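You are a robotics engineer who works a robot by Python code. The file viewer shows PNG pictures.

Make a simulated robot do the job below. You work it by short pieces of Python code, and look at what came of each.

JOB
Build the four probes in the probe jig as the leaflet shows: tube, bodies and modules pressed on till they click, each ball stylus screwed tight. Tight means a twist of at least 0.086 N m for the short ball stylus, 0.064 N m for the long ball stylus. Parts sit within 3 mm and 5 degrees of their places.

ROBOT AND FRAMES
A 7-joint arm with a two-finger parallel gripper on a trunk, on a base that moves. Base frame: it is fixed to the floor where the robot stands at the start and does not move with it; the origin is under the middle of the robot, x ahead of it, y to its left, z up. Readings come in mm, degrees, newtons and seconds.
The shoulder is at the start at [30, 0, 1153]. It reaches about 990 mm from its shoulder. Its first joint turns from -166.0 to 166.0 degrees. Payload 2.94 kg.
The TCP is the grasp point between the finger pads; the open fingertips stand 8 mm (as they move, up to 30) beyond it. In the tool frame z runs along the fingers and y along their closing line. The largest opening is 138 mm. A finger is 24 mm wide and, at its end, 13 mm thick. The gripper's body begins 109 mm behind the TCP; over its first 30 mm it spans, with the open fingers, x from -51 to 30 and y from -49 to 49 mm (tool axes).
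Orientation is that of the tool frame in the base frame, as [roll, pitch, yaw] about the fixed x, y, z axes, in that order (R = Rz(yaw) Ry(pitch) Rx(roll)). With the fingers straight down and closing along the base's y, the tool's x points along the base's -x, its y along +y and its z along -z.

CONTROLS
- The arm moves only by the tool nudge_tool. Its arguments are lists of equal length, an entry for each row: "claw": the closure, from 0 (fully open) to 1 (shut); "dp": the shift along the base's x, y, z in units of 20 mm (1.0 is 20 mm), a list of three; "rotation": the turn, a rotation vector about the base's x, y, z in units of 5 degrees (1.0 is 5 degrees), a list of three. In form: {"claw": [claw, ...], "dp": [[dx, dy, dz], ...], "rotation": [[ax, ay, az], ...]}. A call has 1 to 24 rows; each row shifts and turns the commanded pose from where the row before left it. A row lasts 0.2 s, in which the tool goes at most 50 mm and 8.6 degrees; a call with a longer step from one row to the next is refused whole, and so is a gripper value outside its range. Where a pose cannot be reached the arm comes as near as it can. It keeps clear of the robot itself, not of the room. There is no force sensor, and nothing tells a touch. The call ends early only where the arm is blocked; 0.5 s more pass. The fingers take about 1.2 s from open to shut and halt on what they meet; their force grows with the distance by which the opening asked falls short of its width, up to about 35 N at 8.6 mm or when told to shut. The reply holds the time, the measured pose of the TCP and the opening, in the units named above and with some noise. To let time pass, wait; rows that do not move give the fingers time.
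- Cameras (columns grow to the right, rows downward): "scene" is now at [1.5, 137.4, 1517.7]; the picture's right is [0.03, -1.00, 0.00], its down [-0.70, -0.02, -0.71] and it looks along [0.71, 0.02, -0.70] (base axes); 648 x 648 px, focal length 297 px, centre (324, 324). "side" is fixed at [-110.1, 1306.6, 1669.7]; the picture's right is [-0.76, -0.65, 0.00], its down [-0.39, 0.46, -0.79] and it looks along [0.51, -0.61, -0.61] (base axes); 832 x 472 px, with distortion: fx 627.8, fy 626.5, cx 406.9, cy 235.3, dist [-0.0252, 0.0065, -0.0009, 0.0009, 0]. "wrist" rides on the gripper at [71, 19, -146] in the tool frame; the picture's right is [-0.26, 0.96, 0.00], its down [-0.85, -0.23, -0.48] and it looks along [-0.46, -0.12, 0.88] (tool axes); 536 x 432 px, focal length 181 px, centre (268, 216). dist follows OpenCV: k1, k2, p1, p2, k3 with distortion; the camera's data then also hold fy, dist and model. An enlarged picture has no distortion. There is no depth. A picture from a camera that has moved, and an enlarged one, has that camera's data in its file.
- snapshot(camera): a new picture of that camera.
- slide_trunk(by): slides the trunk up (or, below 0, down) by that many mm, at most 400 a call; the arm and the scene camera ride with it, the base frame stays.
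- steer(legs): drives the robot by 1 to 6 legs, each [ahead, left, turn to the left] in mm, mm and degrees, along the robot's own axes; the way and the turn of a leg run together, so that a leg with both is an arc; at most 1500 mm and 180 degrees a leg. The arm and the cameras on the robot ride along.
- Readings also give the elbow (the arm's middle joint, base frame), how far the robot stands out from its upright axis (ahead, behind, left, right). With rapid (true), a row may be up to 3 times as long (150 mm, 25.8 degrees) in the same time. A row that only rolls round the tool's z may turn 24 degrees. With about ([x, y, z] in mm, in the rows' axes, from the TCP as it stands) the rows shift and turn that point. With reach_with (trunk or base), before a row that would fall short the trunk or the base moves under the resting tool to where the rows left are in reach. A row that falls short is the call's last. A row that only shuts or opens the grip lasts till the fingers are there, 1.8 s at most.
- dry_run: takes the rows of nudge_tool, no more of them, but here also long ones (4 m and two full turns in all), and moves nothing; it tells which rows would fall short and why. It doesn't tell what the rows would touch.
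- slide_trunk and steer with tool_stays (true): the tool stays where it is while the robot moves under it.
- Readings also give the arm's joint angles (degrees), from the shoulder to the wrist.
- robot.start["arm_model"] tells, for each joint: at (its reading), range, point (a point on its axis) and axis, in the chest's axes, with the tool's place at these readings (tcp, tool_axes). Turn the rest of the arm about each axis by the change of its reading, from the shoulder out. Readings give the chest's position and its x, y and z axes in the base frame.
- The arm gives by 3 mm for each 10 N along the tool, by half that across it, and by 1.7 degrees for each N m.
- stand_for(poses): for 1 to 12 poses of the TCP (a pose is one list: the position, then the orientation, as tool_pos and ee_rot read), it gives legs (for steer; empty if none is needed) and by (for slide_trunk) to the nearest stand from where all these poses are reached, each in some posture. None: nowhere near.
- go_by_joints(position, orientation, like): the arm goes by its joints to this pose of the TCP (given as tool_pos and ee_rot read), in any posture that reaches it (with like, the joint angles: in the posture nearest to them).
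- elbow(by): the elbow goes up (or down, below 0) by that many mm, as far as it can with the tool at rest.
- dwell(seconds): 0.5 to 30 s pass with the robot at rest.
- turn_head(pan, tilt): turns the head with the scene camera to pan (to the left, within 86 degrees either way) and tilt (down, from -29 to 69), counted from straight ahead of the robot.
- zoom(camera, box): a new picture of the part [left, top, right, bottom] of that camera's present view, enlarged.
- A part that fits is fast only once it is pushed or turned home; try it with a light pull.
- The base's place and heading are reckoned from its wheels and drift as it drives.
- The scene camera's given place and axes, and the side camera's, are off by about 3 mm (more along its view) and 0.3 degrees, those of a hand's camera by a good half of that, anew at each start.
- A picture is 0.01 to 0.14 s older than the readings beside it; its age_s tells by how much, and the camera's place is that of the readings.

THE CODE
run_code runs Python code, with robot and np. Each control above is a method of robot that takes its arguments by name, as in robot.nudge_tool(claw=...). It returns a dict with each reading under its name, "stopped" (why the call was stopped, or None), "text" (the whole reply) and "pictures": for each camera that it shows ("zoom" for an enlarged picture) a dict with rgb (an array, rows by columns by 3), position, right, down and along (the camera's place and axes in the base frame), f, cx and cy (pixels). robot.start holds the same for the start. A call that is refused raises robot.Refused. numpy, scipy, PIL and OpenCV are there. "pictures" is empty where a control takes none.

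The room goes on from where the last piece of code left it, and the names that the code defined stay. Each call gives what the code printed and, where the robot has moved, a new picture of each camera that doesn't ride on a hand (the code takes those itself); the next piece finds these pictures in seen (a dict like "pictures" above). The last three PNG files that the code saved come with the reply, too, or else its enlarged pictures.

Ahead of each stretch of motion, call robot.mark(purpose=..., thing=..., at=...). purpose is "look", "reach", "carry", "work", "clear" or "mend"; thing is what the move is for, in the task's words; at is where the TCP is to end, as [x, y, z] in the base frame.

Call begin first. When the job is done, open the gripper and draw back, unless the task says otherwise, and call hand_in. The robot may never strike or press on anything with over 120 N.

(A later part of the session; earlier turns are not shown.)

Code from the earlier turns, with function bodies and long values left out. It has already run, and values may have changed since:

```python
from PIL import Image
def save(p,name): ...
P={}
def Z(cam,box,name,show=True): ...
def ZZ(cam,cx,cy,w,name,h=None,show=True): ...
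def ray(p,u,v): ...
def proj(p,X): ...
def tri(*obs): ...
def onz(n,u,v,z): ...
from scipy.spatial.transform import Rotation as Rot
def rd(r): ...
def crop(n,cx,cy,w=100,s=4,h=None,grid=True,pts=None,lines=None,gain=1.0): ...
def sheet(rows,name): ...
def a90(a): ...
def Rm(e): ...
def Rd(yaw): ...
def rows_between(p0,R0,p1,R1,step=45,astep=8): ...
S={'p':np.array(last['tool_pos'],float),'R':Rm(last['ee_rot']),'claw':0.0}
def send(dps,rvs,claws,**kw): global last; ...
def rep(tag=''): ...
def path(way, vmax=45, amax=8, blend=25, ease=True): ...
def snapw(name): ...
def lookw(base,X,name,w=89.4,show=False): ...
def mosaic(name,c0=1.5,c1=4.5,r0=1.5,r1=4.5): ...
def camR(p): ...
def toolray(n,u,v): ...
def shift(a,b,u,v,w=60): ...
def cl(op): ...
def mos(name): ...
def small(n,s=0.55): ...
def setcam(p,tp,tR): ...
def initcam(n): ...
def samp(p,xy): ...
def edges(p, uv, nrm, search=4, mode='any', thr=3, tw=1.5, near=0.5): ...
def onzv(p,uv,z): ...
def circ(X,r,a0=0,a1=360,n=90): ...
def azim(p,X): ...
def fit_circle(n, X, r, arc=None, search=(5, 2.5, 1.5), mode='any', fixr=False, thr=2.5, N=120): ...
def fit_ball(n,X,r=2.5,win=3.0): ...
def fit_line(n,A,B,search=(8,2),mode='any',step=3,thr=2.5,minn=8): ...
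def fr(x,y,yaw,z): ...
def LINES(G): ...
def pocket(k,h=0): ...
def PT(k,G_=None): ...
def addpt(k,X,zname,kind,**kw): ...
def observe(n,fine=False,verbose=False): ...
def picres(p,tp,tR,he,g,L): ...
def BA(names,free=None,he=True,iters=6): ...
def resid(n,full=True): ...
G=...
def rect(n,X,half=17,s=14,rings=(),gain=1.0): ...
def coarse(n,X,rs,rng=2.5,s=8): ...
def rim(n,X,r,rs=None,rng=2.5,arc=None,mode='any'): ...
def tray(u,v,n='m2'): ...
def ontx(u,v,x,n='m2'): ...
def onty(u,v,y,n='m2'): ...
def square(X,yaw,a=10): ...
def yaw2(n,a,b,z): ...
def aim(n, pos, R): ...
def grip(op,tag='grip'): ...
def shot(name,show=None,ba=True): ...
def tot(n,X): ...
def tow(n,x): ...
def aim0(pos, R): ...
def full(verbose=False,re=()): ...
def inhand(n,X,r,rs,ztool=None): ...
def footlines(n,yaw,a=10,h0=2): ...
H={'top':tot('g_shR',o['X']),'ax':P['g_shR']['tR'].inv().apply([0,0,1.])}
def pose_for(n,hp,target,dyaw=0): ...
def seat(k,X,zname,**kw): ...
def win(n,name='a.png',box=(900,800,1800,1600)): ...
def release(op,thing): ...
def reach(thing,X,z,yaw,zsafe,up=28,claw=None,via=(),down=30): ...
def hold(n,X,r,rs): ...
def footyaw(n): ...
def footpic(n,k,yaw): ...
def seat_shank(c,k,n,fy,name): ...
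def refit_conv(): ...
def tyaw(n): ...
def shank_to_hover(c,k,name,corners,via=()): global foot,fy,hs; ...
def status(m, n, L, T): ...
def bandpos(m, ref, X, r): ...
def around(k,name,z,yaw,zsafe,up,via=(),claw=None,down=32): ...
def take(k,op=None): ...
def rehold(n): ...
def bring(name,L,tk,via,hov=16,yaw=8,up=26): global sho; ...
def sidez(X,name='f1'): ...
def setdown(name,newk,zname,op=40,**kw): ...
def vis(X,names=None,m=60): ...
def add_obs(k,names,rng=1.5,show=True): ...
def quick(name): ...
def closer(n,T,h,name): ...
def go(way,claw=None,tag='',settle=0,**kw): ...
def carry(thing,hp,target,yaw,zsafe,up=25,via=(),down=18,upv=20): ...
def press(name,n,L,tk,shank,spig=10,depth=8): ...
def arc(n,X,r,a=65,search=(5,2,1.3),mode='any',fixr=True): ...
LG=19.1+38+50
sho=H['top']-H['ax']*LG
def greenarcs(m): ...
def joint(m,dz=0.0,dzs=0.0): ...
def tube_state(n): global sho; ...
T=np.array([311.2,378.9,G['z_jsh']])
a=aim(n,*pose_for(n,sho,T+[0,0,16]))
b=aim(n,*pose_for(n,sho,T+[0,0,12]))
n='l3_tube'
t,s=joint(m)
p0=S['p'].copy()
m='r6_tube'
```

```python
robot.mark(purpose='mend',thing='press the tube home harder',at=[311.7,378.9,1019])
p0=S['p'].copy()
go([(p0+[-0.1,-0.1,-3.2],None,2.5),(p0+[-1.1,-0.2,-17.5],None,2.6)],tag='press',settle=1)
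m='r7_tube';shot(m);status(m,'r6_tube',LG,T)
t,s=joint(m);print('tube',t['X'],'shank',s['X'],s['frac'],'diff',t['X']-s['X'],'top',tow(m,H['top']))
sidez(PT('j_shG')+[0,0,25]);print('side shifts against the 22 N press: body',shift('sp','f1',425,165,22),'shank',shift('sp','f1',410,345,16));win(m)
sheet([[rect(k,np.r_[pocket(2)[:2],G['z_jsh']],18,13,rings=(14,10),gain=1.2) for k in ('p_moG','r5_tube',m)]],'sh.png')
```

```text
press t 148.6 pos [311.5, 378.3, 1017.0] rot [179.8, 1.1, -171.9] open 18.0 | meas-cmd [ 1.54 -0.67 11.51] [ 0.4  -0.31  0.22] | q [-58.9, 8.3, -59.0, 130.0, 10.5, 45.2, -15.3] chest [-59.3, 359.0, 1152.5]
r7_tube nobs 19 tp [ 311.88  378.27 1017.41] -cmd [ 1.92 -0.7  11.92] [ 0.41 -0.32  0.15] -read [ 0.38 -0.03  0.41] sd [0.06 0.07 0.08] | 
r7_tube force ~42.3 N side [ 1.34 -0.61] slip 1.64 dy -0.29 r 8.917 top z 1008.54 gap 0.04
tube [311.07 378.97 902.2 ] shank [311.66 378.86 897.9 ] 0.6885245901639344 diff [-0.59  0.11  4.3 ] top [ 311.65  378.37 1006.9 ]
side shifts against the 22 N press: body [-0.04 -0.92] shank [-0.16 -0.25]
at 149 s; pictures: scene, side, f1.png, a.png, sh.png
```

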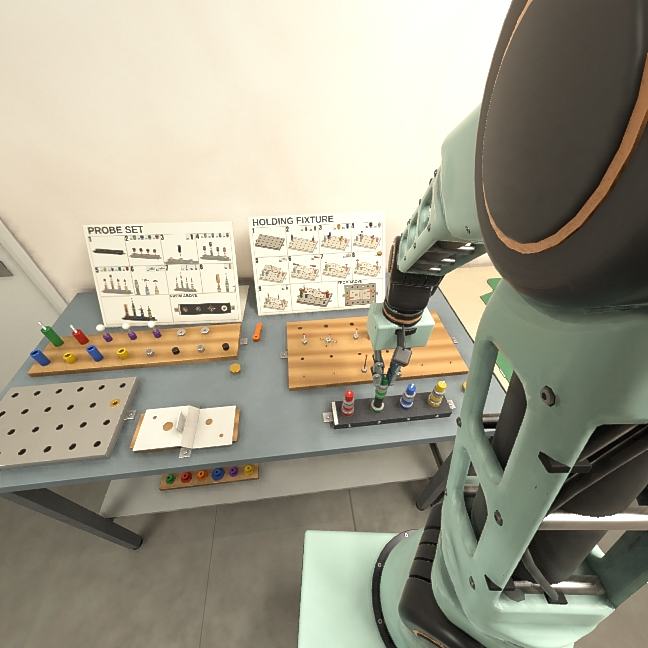

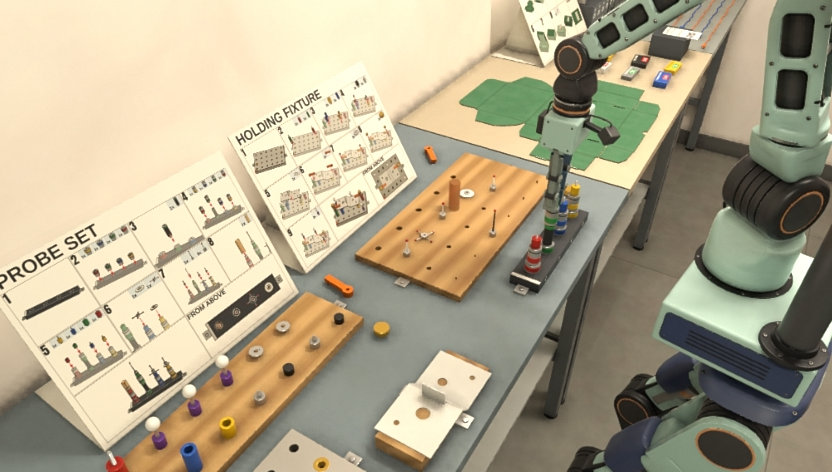

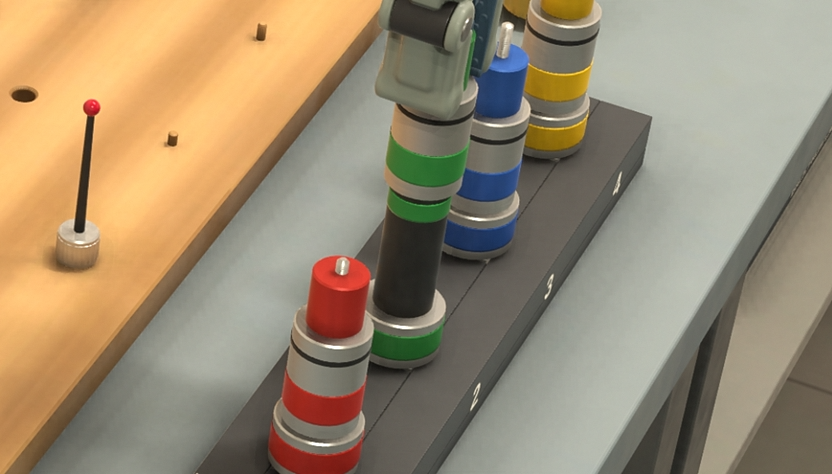

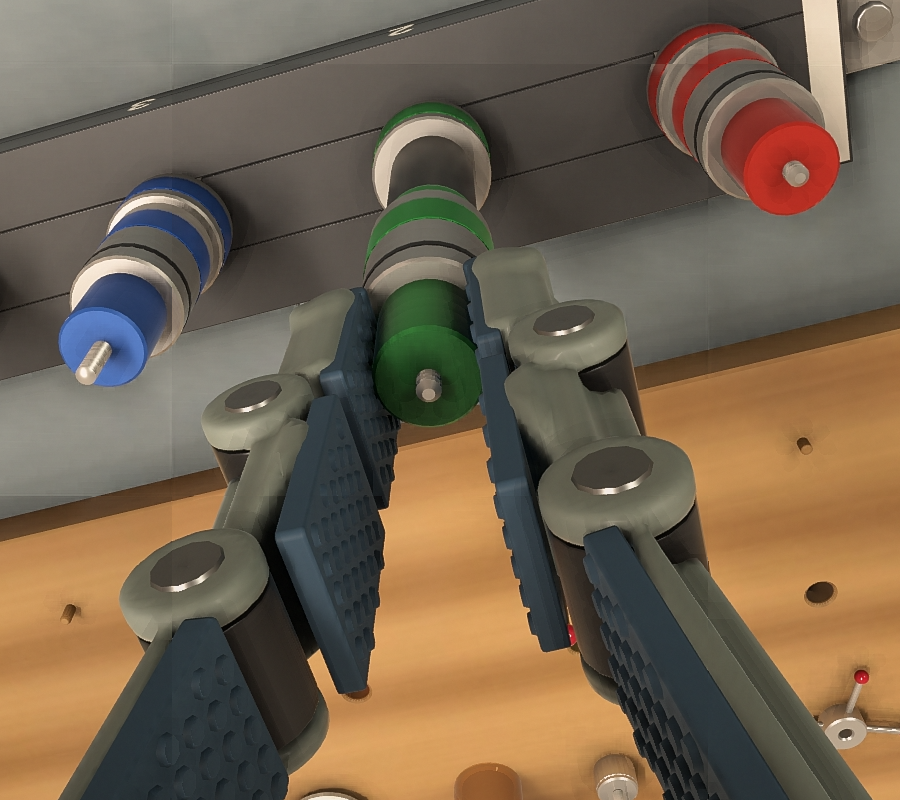

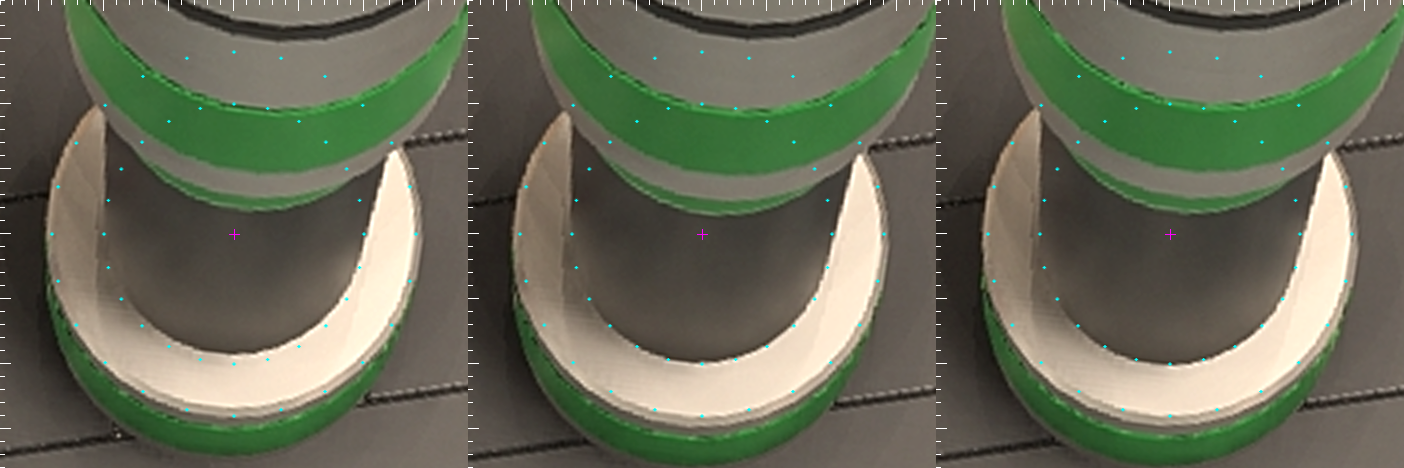

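```python
H['top']=np.array([0.45,0.08,8.75])
P['sp']=P['f1']
robot.mark(purpose='work',thing='light pull on the green module and tube',at=[311.7,378.9,1020.4])
p0=S['p'].copy()
go([(p0+[0.75,0.25,12.5],None,4.2),(p0+[1.1,0.3,15.7],None,1.3)],tag='pull',settle=1)
m='r8_tube';shot(m);status(m,'r6_tube',LG,T);sidez(PT('j_shG')+[0,0,25])
print('side shifts: body',shift('sp','f1',425,165,22),'shank',shift('sp','f1',410,345,16))
sheet([[crop('r7_tube',1333,980,220,3),crop(m,1333,980,220,3)],[crop('sp',410,280,220,3),crop('f1',410,280,220,3)]],'sh.png')
```

```text
pull t 150.3 pos [310.4, 378.1, 1019.6] rot [-180.0, 0.8, -171.9] open 18.0 | meas-cmd [-0.66 -1.17 -1.59] [ 0.16 -0.04  0.21] | q [-59.7, 7.1, -59.1, 129.8, 8.6, 46.1, -13.5] chest [-57.0, 357.9, 1152.5]
r8_tube nobs 19 tp [ 311.33  378.71 1020.76] -cmd [ 0.26 -0.56 -0.43] [ 0.18 -0.01  0.24] -read [0.93 0.61 1.16] sd [0.06 0.07 0.09] | 
r8_tube force ~1.2 N side [-0.31 -0.47] slip 0.26 dy -0.02 r 8.933 top z 1012.27 gap 3.77
side shifts: body [ 2.39 -7.17] shank [0.18 0.1 ]
at 150 s; pictures: scene, side, f1.png, sh.png
```

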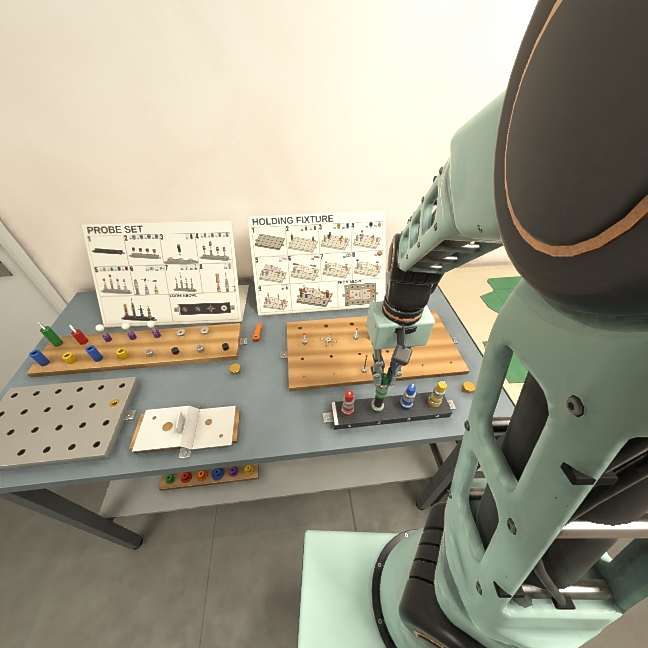

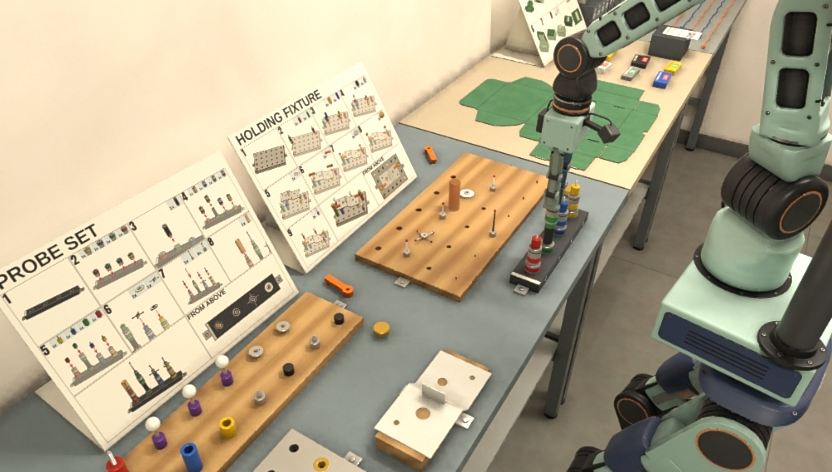

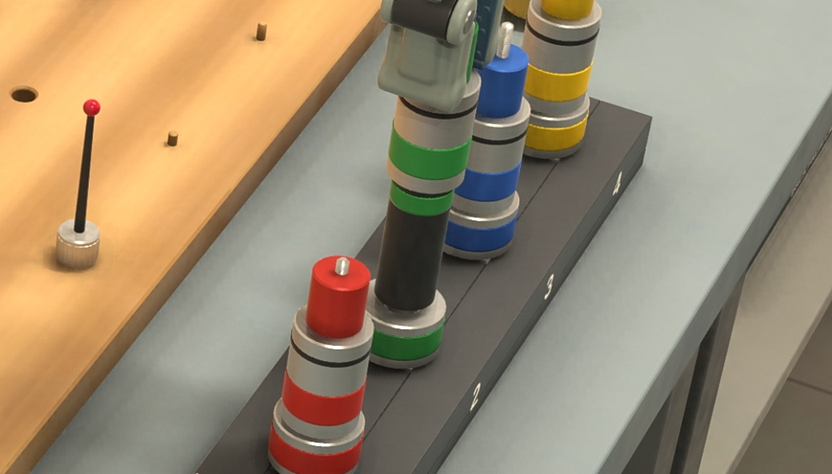

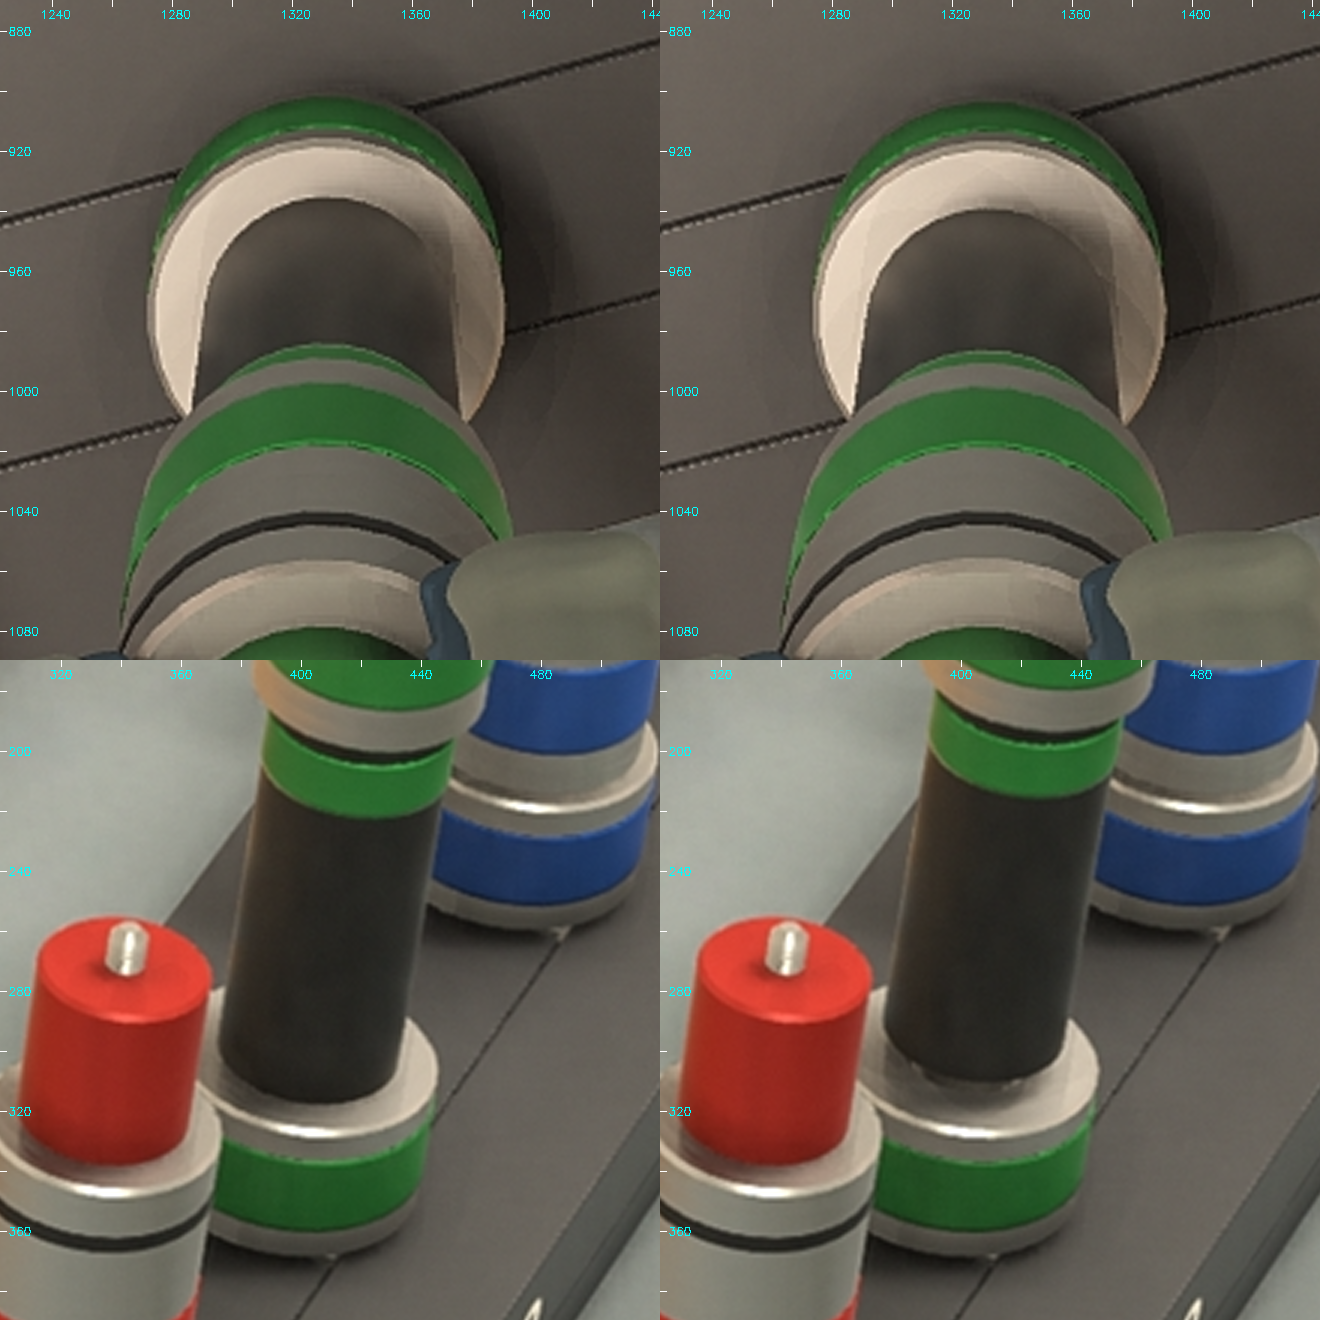

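```python
COL={'R':np.array([1,-0.6,-0.6]),'G':np.array([-0.7,1,-0.7]),'B':np.array([-0.7,-0.3,1]),'Y':np.array([0.5,0.4,-1])}
def cedge(m,X,r,c,sign=-1,a=60,search=(4,2,1.3)):
    return fit_circle(m,X,r,arc=(-a,a),search=search,mode=sign*COL[c],fixr=True,N=240,thr=2)
# calibrate the heights of the bands' lower edges on parts that stood alone
def calib(m,Xtop,r,c,d0):
    out=[]
    for d in (d0,):
        o=cedge(m,Xtop-[0,0,d],r,c,search=(9,3,1.3));p=P[m];v=(Xtop-p['position']);h=np.linalg.norm(v[:2]);u=v[:2]/h
        e=(o['X']-Xtop)[:2];al=e@u
        return d-al*(-v[2]+d)/(h-r),np.cross(np.r_[u,0],np.r_[e,0])[2],o['frac']
for c in 'RGBY':
    m='g_sh'+c;o=rim(m,tow(m,[0,0,P[m]['tp'][2]-G['z_sh']]),7.2,[7.2,14]);print('shank',c,np.round(calib(m,o['X'],14.9,c,14),2))
for c in 'RGBY':
    m='o_bo'+c;print('body',c,np.round(calib(m,PT('bo'+c),12.7,c,33),2))
print('tube band',np.round(calib('o_tube',PT('tube'),10.2,'G',10),2))
```

```text
Traceback (most recent call last):
  File "code77", line 13, in <module>
    m='g_sh'+c;o=rim(m,tow(m,[0,0,P[m]['tp'][2]-G['z_sh']]),7.2,[7.2,14]);print('shank',c,np.round(calib(m,o['X'],14.9,c,14),2))
                                                                                                   ~~~~~^^^^^^^^^^^^^^^^^^^^
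  File "code77", line 9, in calib
    o=cedge(m,Xtop-[0,0,d],r,c,search=(9,3,1.3));p=P[m];v=(Xtop-p['position']);h=np.linalg.norm(v[:2]);u=v[:2]/h
  File "code77", line 4, in cedge
    return fit_circle(m,X,r,arc=(-a,a),search=search,mode=sign*COL[c],fixr=True,N=240,thr=2)
ValueError: The truth value of an array with more than one element is ambiguous. Use a.any() or a.all()
at 150 s; pictures: none, as the robot has not moved
```

```python
def cedge(m,X,r,c,sign=-1,a=60,search=(4,2,1.3)):
    return fit_circle(m,X,r,arc=(-a,a),search=search,mode=tuple(sign*COL[c]),fixr=True,N=240,thr=2)
DS={};DB={}
for c in 'RGBY':
    m='g_sh'+c;o=rim(m,tow(m,[0,0,P[m]['tp'][2]-G['z_sh']]),7.2,[7.2,14]);x=calib(m,o['X'],14.9,c,14);DS[c]=x[0];print('shank',c,np.round(x,2))
for c in 'RGBY':
    m='o_bo'+c;x=calib(m,PT('bo'+c),12.7,c,33);DB[c]=x[0];print('body',c,np.round(x,2))
x=calib('o_tube',PT('tube'),10.2,'G',10);print('tube band',np.round(x,2))
def rel(m,c,top,Ltop):
    # shank band's centre against the axis of the held part
    s=cedge(m,top-[0,0,Ltop+DS[c]],14.9,c,search=(5,2,1.3));return s
for c in 'RBY':
    for m in ('p_bo'+c,'u_bo'+c):
        zt={'R':3.89,'B':3.61,'Y':3.07}[c]
        top=rim(m,tow(m,[0,0,zt]),5.2,[5.2,11.7])['X']
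        b=cedge(m,top-[0,0,DB[c]],12.7,c)['X'];s=rel(m,c,top,38);ax=(top-b)/DB[c]
        print(m,'lean',np.degrees(ax[:2]),'shank - axis',(s['X']-(top-ax*(38+DS[c])))[:2],round(s['frac'],2))
for m in ('p1_tube','p2_tube','u_tube'):
    top=rim(m,tow(m,[0.9,0,1.18]),7.2,[7.2,9.3])['X'];b=fit_circle(m,top-[0,0,49.2],10,arc=(-60,60),mode='+',fixr=True,N=200)['X'];ax=(top-b)/49.2
    s=rel(m,'G',top,50);print(m,'lean',np.degrees(ax[:2]),'shank - axis',(s['X']-(top-ax*(50+DS['G'])))[:2],round(s['frac'],2))
for m,dz in (('h_boG',0),('p_boG',0),('u_boG',1),('h_moG',0),('p_moG',0),('r1_tube',0),('r2_tube',0),('r3_tube',0),('r5_tube',0),('r7_tube',0)):
    b=fit_circle(m,[311.3,378.9,G['z_jsh']+0.8+dz],10,arc=(-60,60),mode='+',fixr=True,N=200)['X']
    s=cedge(m,[311.3,378.9,G['z_jsh']+dz-DS['G']],14.9,'G',search=(5,2,1.3));print(m,'shank - tube bottom',(s['X']-b)[:2],'shank-pocket',(s['X']-pocket(2))[:2],round(s['frac'],2))
```

```text
shank R [12.91  0.09  0.88]
shank G [12.66  0.    0.91]
shank B [12.62  0.04  0.91]
shank Y [12.84  0.04  0.8 ]
body R [31.51  0.04  1.  ]
body G [31.4  0.   1. ]
body B [31.27  0.    1.  ]
body Y [31.59  0.04  1.  ]
tube band [ 9.23 -0.01  1.  ]
p_boR lean [-0.01 -0.11] shank - axis [-0.02 -0.  ] 0.95
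u_boR lean [-0.03 -0.04] shank - axis [-0.01 -0.  ] 0.95
p_boB lean [ 0.03 -0.07] shank - axis [ 0.06 -0.06] 1.0
u_boB lean [0.14 0.21] shank - axis [ 0.05 -0.07] 0.98
p_boY lean [-0.19  0.05] shank - axis [-0.09  0.03] 0.98
u_boY lean [-0.07  0.07] shank - axis [-0.07  0.01] 0.95
p1_tube lean [ 0.07 -0.01] shank - axis [-0.01 -0.03] 0.9
p2_tube lean [ 0.07 -0.06] shank - axis [-0.01 -0.03] 0.9
u_tube lean [0.08 0.03] shank - axis [-0.02 -0.06] 0.85
h_boG shank - tube bottom [ 0.01 -0.06] shank-pocket [ 0.43 -0.16] 0.9
p_boG shank - tube bottom [-0.03 -0.03] shank-pocket [ 0.45 -0.14] 0.91
u_boG shank - tube bottom [-0.03 -0.02] shank-pocket [ 0.46 -0.22] 0.91
h_moG shank - tube bottom [ 0.03 -0.09] shank-pocket [ 0.4  -0.14] 0.86
p_moG shank - tube bottom [-0.03 -0.11] shank-pocket [ 0.51 -0.1 ] 0.89
r1_tube shank - tube bottom [ 0.24 -0.09] shank-pocket [-0.1   0.05] 0.89
r2_tube shank - tube bottom [ 0.18 -0.09] shank-pocket [-0.01  0.02] 0.86
r3_tube shank - tube bottom [ 0.3  -0.05] shank-pocket [-0.18  0.01] 0.89
r5_tube shank - tube bottom [-0.04 -0.12] shank-pocket [-0.15  0.03] 0.89
r7_tube shank - tube bottom [ 0.2  -0.14] shank-pocket [-0.09 -0.03] 0.89
at 150 s; pictures: none, as the robot has not moved
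```

```python
def conc(m,c,zt=None,top=None):
    if top is None: top=rim(m,tow(m,[0,0,zt]),9,[9])['X']
    b=cedge(m,top-[0,0,19.1+DB[c]],12.7,c,search=(5,2,1.3));ax=(top-b['X'])/(19.1+DB[c])
    s=cedge(m,top-[0,0,57.1+DS[c]],14.9,c,search=(5,2,1.3))
    print(m,c,'lean',np.degrees(ax[:2]),'shank - axis',(s['X']-(top-ax*(57.1+DS[c])))[:2],round(b['frac'],2),round(s['frac'],2))
for c,zt in (('R',11.55),('B',13.45),('Y',13.7)):
    for m in ('p_mo'+c,'u_mo'+c): conc(m,c,zt)
Yj=np.array([-np.sin(np.radians(8)),np.cos(np.radians(8)),0])
Rt=Rot.from_rotvec(45*Yj,degrees=True)*Rd(8)
gp=np.array([311.3,378.9,921.0]);tcp=gp-Rt.apply([0,0,18]);print(tcp,Rt.as_euler('xyz',degrees=True))
dps,rvs=path([(tcp,Rt)]);dps+=[np.array([0,0,40.])];rvs+=[np.zeros(3)]
print(robot.dry_run(claw=[cl(38)]*len(dps),dp=(np.array(dps)/20).tolist(),rotation=(np.array(rvs)/5).tolist())['text'])
```

```text
p_moR R lean [-0.05 -0.16] shank - axis [ 0.03 -0.03] 1.0 0.96
u_moR R lean [-0.35 -0.07] shank - axis [ 0.18 -0.03] 1.0 0.94
p_moB B lean [ 0.54 -0.1 ] shank - axis [ 0.08 -0.01] 1.0 1.0
u_moB B lean [0.43 0.01] shank - axis [ 0.07 -0.02] 1.0 1.0
p_moY Y lean [ 0.14 -0.09] shank - axis [0.02 0.01] 1.0 1.0
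u_moY Y lean [0.09 0.13] shank - axis [ 0.09 -0.08] 1.0 1.0
[323.9  380.67 933.73] [ 180.  -45. -172.]
every row is in reach
at 150 s; pictures: scene, side
```

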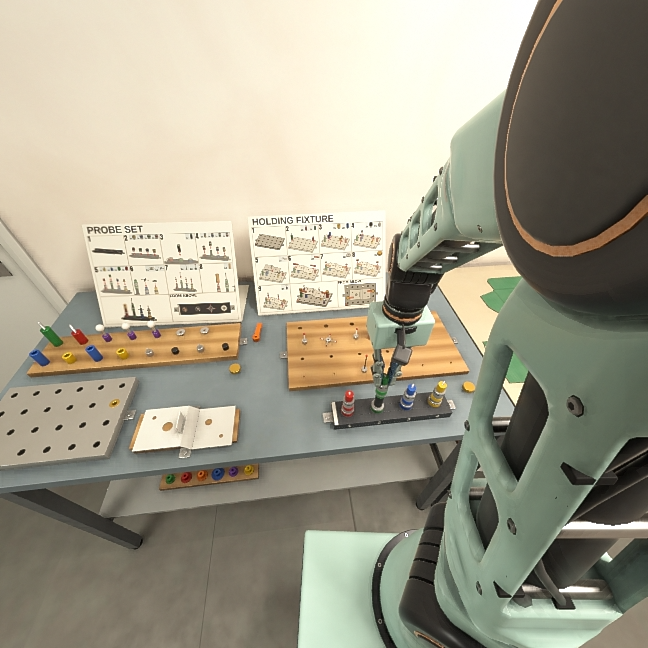

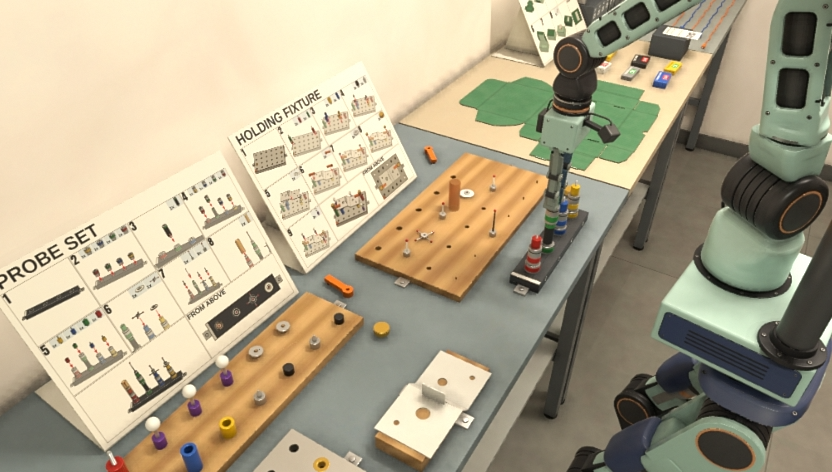

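```python
robot.mark(purpose='mend',thing='grip the tube itself',at=tcp.round(1).tolist())
go([(S['p']+[-0.3,0,-3.6],None,2.5)],tag='down')
grip(39,'release')
a=aim('r8_tube',tcp,Rt);mid=aim('r8_tube',tcp+[6,0.8,12],Rot.from_rotvec(-3*Yj,degrees=True)*Rt)
go([(*mid,22),(*a,5)],tag='slant',amax=6.5)
n='t0';shot(n);resid(n);Image.fromarray(small(n)).save('a.png')
print('grip point',tow(n,[0,0,18]))
sidez(PT('j_shG')+[20,0,40]);ZZ('scene',378,385,108,'f2')
```

```text
down t 150.9 pos [311.8, 379.2, 1019.5] rot [-180.0, 0.8, -171.9] open 18.0 | meas-cmd [ 1.04 -0.07  1.91] [ 0.16 -0.04  0.21] | q [-59.4, 7.6, -58.9, 129.9, 9.3, 45.7, -14.0] chest [-57.2, 358.0, 1152.6]
release t 151.6 pos [311.0, 381.0, 1017.3] rot [-180.0, 0.8, -171.9] open 39.5 | meas-cmd [ 0.24  1.73 -0.29] [ 0.16 -0.04  0.21] | q [-59.1, 8.0, -58.7, 130.1, 9.8, 45.4, -14.4] chest [-57.1, 357.9, 1152.5]
slant t 154.1 pos [322.7, 380.9, 933.2] rot [179.9, -45.2, -171.9] open 39.5 | meas-cmd [-0.94 -0.33 -0.96] [0.23 0.2  0.27] | q [-32.3, 55.8, -40.1, 91.7, 21.5, 89.5, -25.0] chest [-57.1, 357.9, 1152.6]
t0 nobs 11 tp [323.48 380.58 933.74] -cmd [-0.16 -0.66 -0.41] [0.36 0.12 0.16] -read [ 0.78 -0.32  0.54] sd [0.04 0.05 0.05] | 
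t0 nobs 11 tp [323.48 380.58 933.74] -cmd [-0.16 -0.66 -0.41] [0.36 0.12 0.16] -read [ 0.78 -0.32  0.54] sd [0.04 0.05 0.05] | bF(-0.2,-0.4) jF(-0.6,-0.3) jB(-0.2,-0.3) jR(-1.5,-0.6) sF(0.1,0.3) sB(-0.2,0.2) w1(-0.0,-0.2) w2(0.0,0.2) j_moR(0.0,0.1) j_moB(-0.3,-0.1) j_moY(0.4,-0.2)
grip point [310.85 378.86 921.04]
at 154 s; pictures: scene, side, a.png, f1.png, f2.png
```

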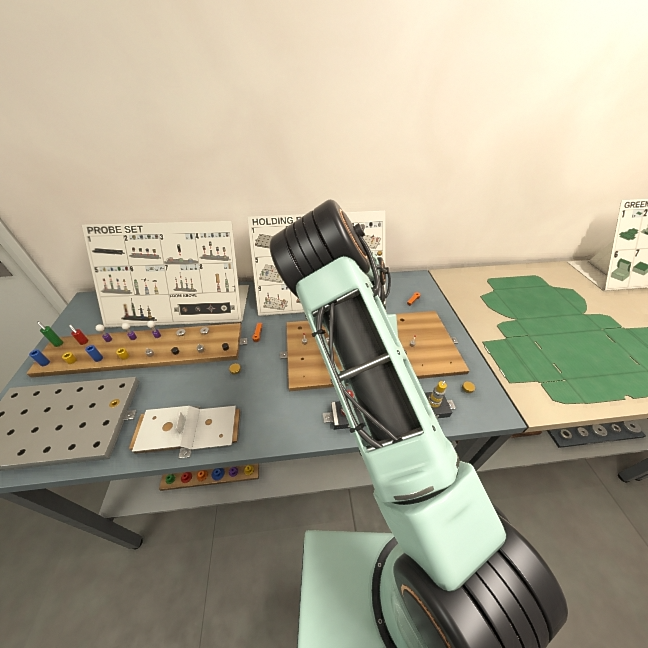

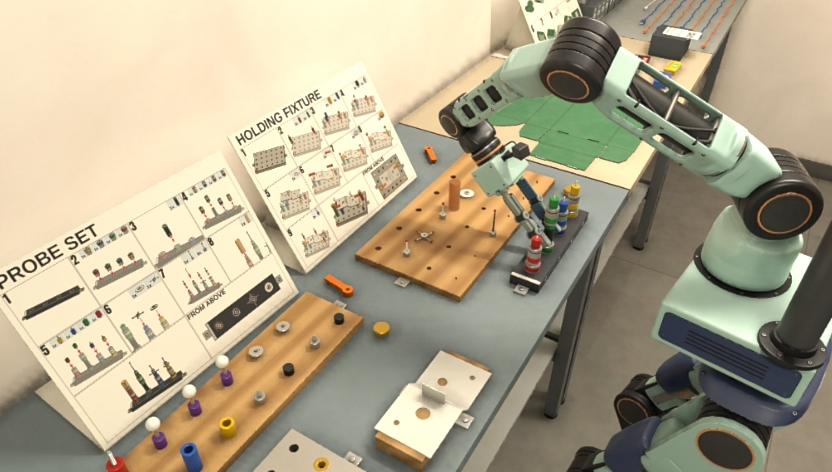

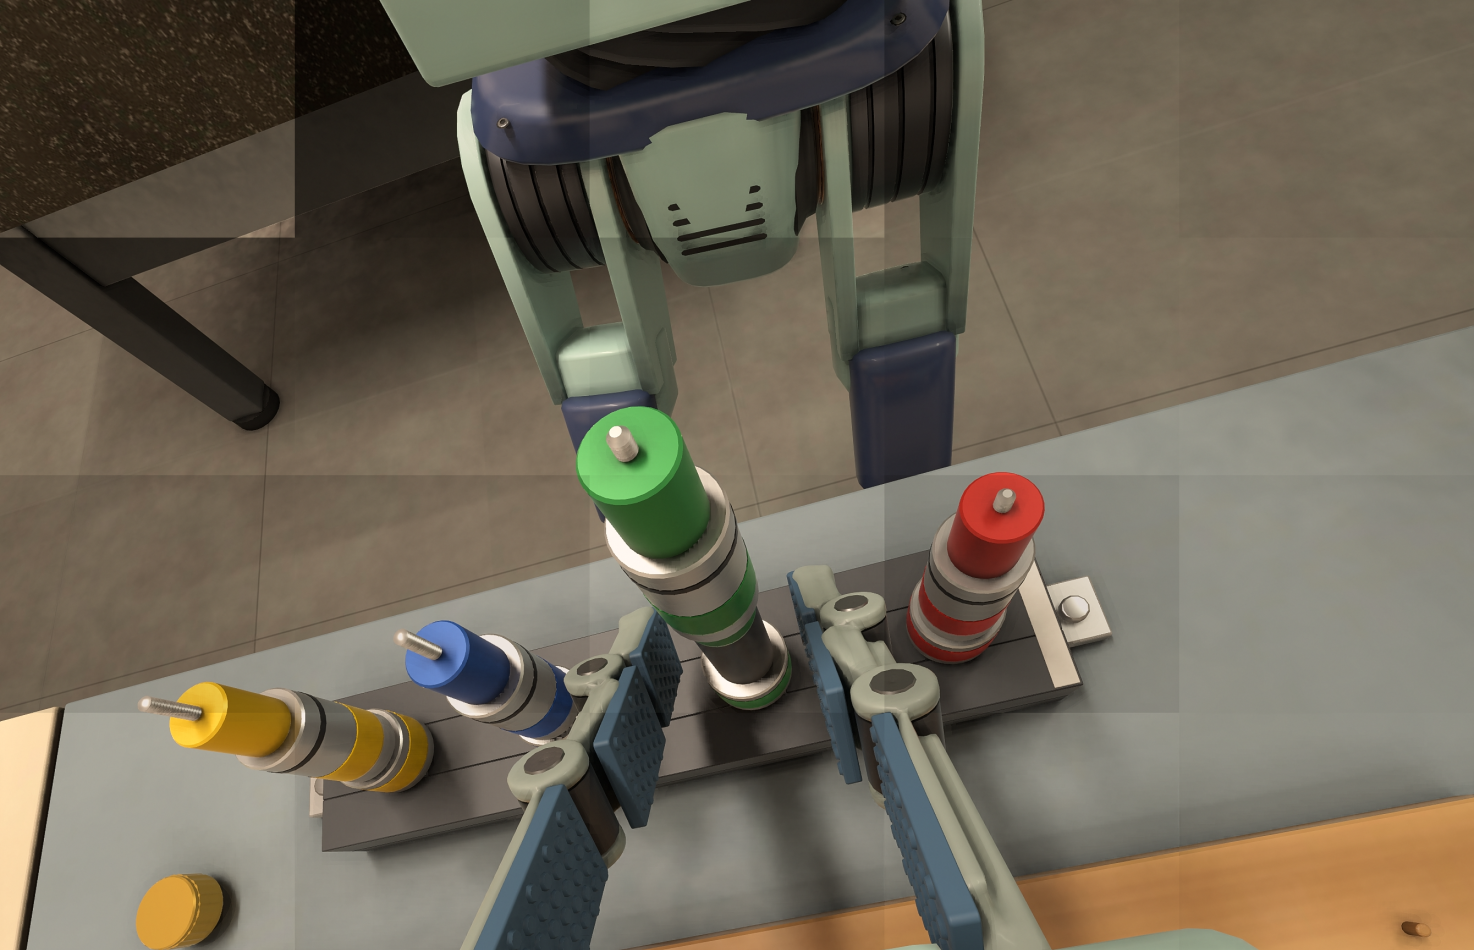

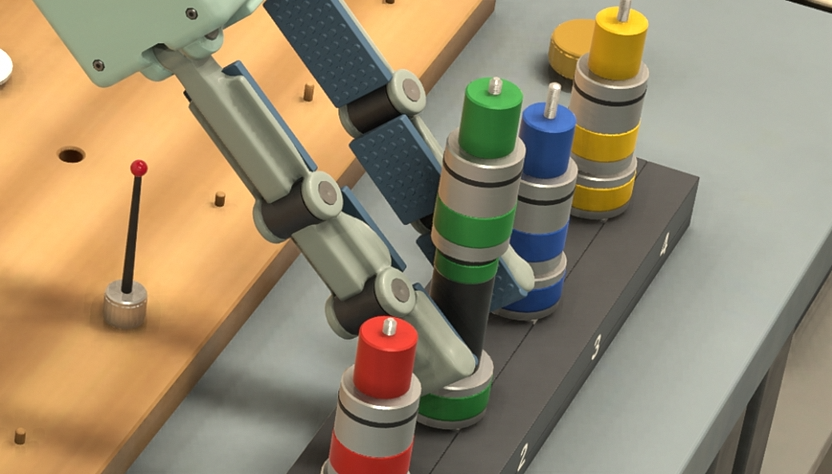

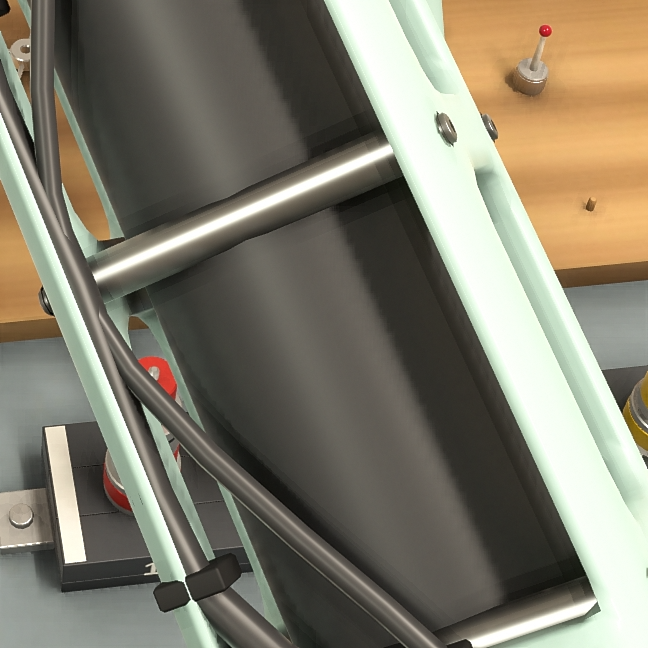

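```python
grip(None)
g='t1';shot(g)
o=rim(g,np.array([311.3,378.9,1008.7]),9,[9]);print('top',o['X'],o['r'],o['frac'])
ob=arc(g,[311.3,378.9,G['z_jsh']+0.8],10,55,mode='+')
H['top']=tot(g,o['X']);ax=o['X']-ob['X'];ax/=np.linalg.norm(ax);H['ax']=P[g]['tR'].inv().apply(ax);sho=H['top']-H['ax']*(1008.7-G['z_jsh']);print(np.degrees(ax[:2]),tow(g,sho))
win(g,'a.png',(900,600,1800,1500))
robot.mark(purpose='mend',thing='lift the tube clear and press it home again',at=tcp.round(1).tolist())
p0=S['p'].copy()
go([(p0+[0,0,12],None,5),(p0+[0,0,48],None,14)],tag='lift')
n='t2';shot(n);o=rim(n,tow(n,H['top']),9,[9]);print('top in tool',tot(n,o['X']),H['top'],'shoulder',tow(n,sho))
ob=arc(n,tow(n,sho)+[0,0,0.8],10,55,mode='+')
o2=fit_circle(n,[311.2,378.9,G['z_jsh']],7.2,arc=(-90,90),search=(3,1.3),fixr=True,N=200);print('shank bore',o2['X'],o2['frac'])
win(n,'b.png',(900,600,1800,1500));sidez(PT('j_shG')+[10,0,50])
```

```text
grip t 154.9 pos [322.7, 380.9, 933.3] rot [179.8, -45.2, -171.8] open 20.0 | meas-cmd [-0.94 -0.33 -0.86] [0.3  0.21 0.3 ] | q [-32.3, 55.8, -40.1, 91.7, 21.5, 89.5, -25.0] chest [-57.1, 357.9, 1152.6]
t1 nobs 11 tp [323.46 380.54 933.84] -cmd [-0.18 -0.69 -0.31] [0.38 0.13 0.16] -read [ 0.76 -0.36  0.54] sd [0.04 0.05 0.05] | 
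top [ 311.15  379.17 1008.7 ] 9.046950407501969 0.9663865546218487
  arc [312.22 377.87 902.2 ] r 10.00 frac 0.23 rms 0.37
[-0.58  0.7 ] [312.23 377.86 901.41]
lift t 156.5 pos [322.2, 379.9, 981.5] rot [179.7, -45.0, -171.9] open 20.0 | meas-cmd [-1.44 -1.33 -0.66] [0.39 0.02 0.13] | q [-33.8, 51.1, -42.7, 91.7, 19.3, 94.0, -25.0] chest [-57.4, 360.0, 1154.1]
t2 nobs 12 tp [324.03 380.52 982.55] -cmd [ 0.39 -0.71  0.39] [ 0.4  -0.    0.14] -read [1.83 0.62 1.05] sd [0.07 0.08 0.07] | 
top in tool [ 61.78   0.6  -44.05] [ 61.78   0.62 -44.05] shoulder [312.88 377.85 950.09]
  arc [312.85 377.77 950.89] r 10.00 frac 0.21 rms 0.42
shank bore [311.06 378.2  901.4 ] 0.26
at 157 s; pictures: scene, side, a.png, b.png, f1.png
```

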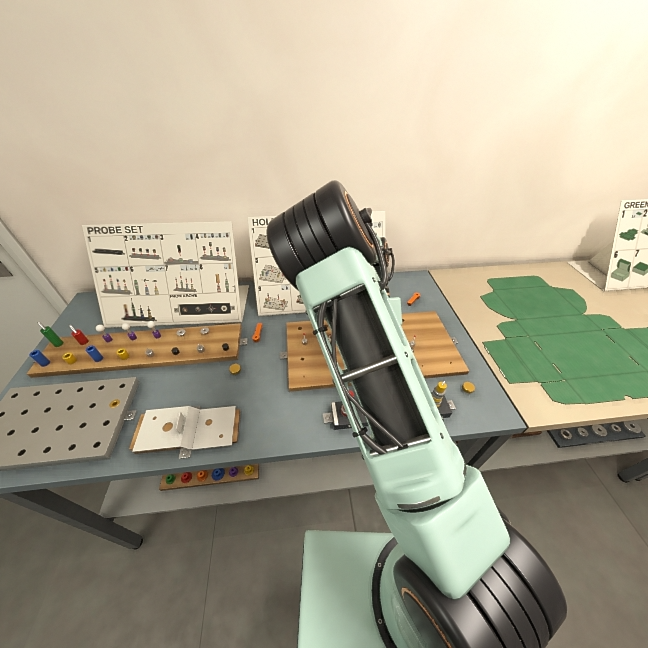

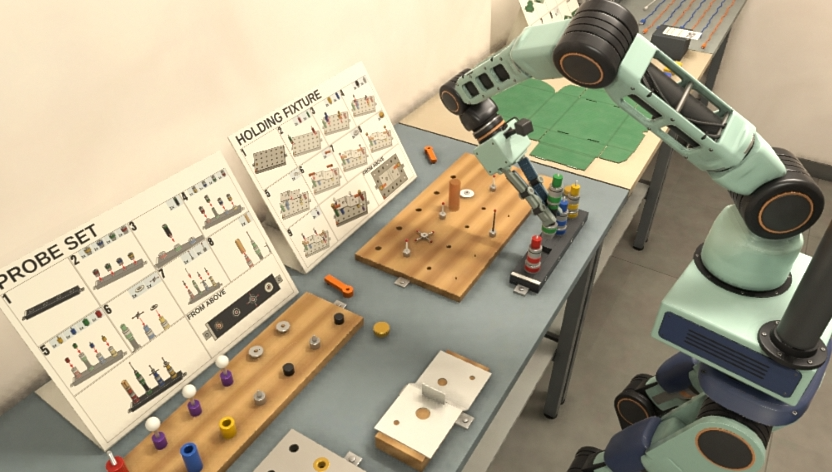

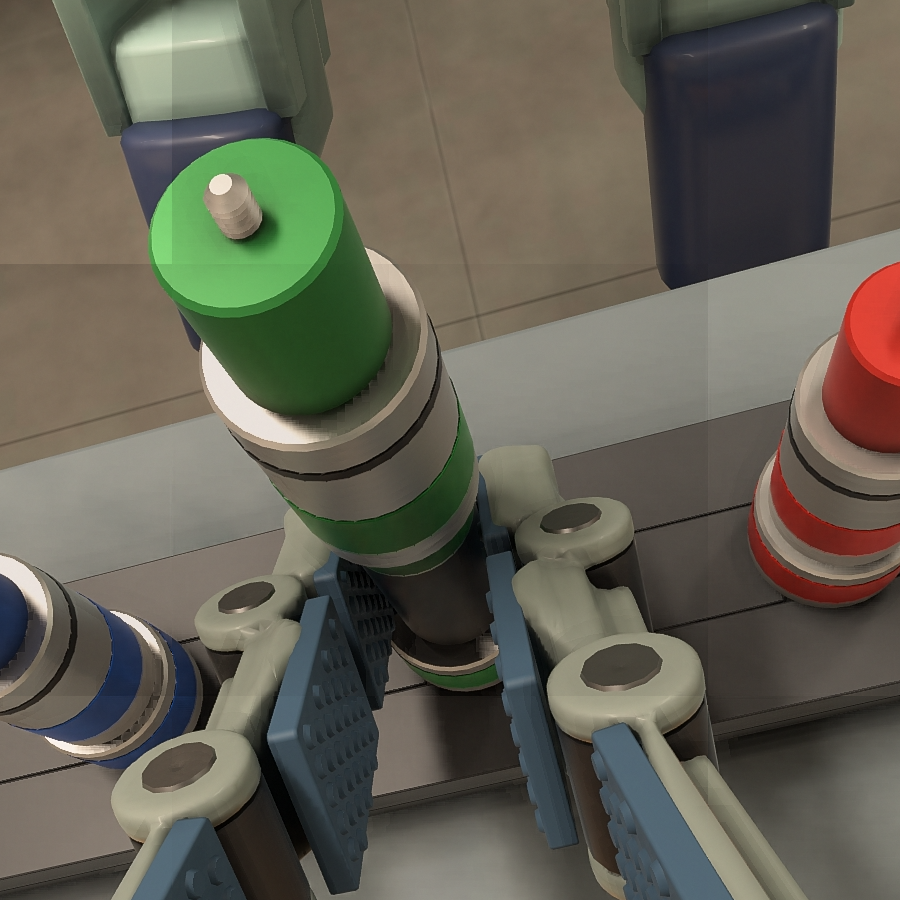

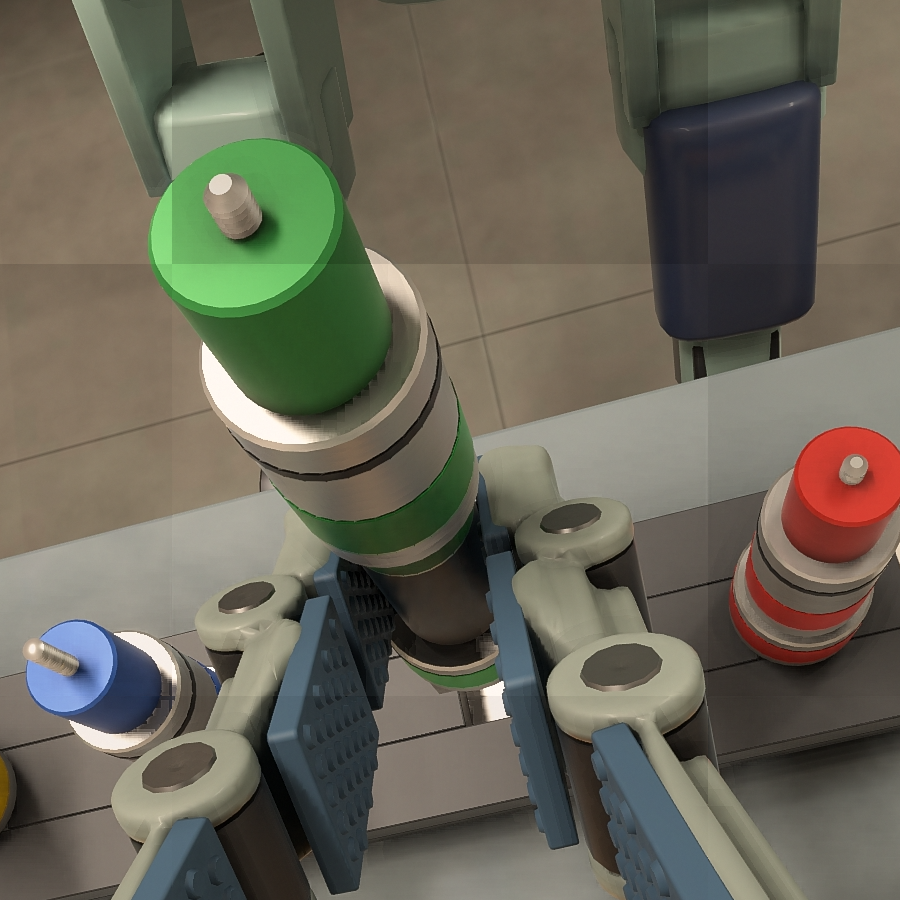

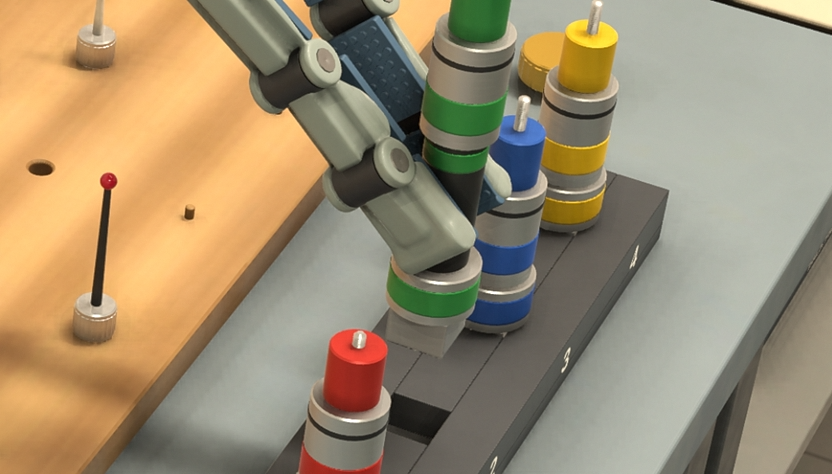

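```python
robot.mark(purpose='mend',thing='set the green probe back in pocket 2 and press the tube home',at=P['t1']['tp'].round(1).tolist())
tp1,tR1=P['t1']['tp'].copy(),P['t1']['tR']
a=aim('t0',tp1+[0.1,0,22],tR1);b=aim('t0',tp1+[0.1,0,18.5],tR1)
go([(*a,9),(*b,2)],tag='down',settle=1)
n='t3';shot(n);footT=tot('t1',[311.2,378.9,G['z_jsh']-34]);print('foot',tow(n,footT),'rot',(P[n]['tR']*tR1.inv()).as_rotvec(degrees=True))
o=rim(n,tow(n,H['top']),9,[9]);print('top in tool',tot(n,o['X']),H['top'])
u,v=proj(P[n],pocket(2))
sheet([[crop(n,u,v,220,4,gain=1.6,lines=[proj(P[n],square(tow(n,footT)+[0,0,2.5],G['jyaw'])),proj(P[n],square(pocket(2),G['jyaw'],10.3))])]],'sh.png');sidez(PT('j_shG')+[10,0,20])
```

```text
down t 158.0 pos [324.2, 379.9, 952.2] rot [179.7, -45.0, -171.9] open 20.0 | meas-cmd [ 0.49 -1.3  -0.56] [0.37 0.01 0.12] | q [-32.8, 53.9, -41.0, 91.7, 20.6, 91.2, -24.9] chest [-57.4, 360.0, 1154.1]
t3 nobs 11 tp [324.23 380.68 953.  ] -cmd [ 0.52 -0.52  0.24] [0.37 0.05 0.13] -read [0.03 0.78 0.8 ] sd [0.05 0.06 0.06] | 
foot [312.06 379.06 886.54] rot [ 0.01 -0.08 -0.03]
top in tool [ 61.79   0.59 -44.04] [ 61.78   0.62 -44.05]
at 158 s; pictures: scene, side, sh.png, f1.png
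```

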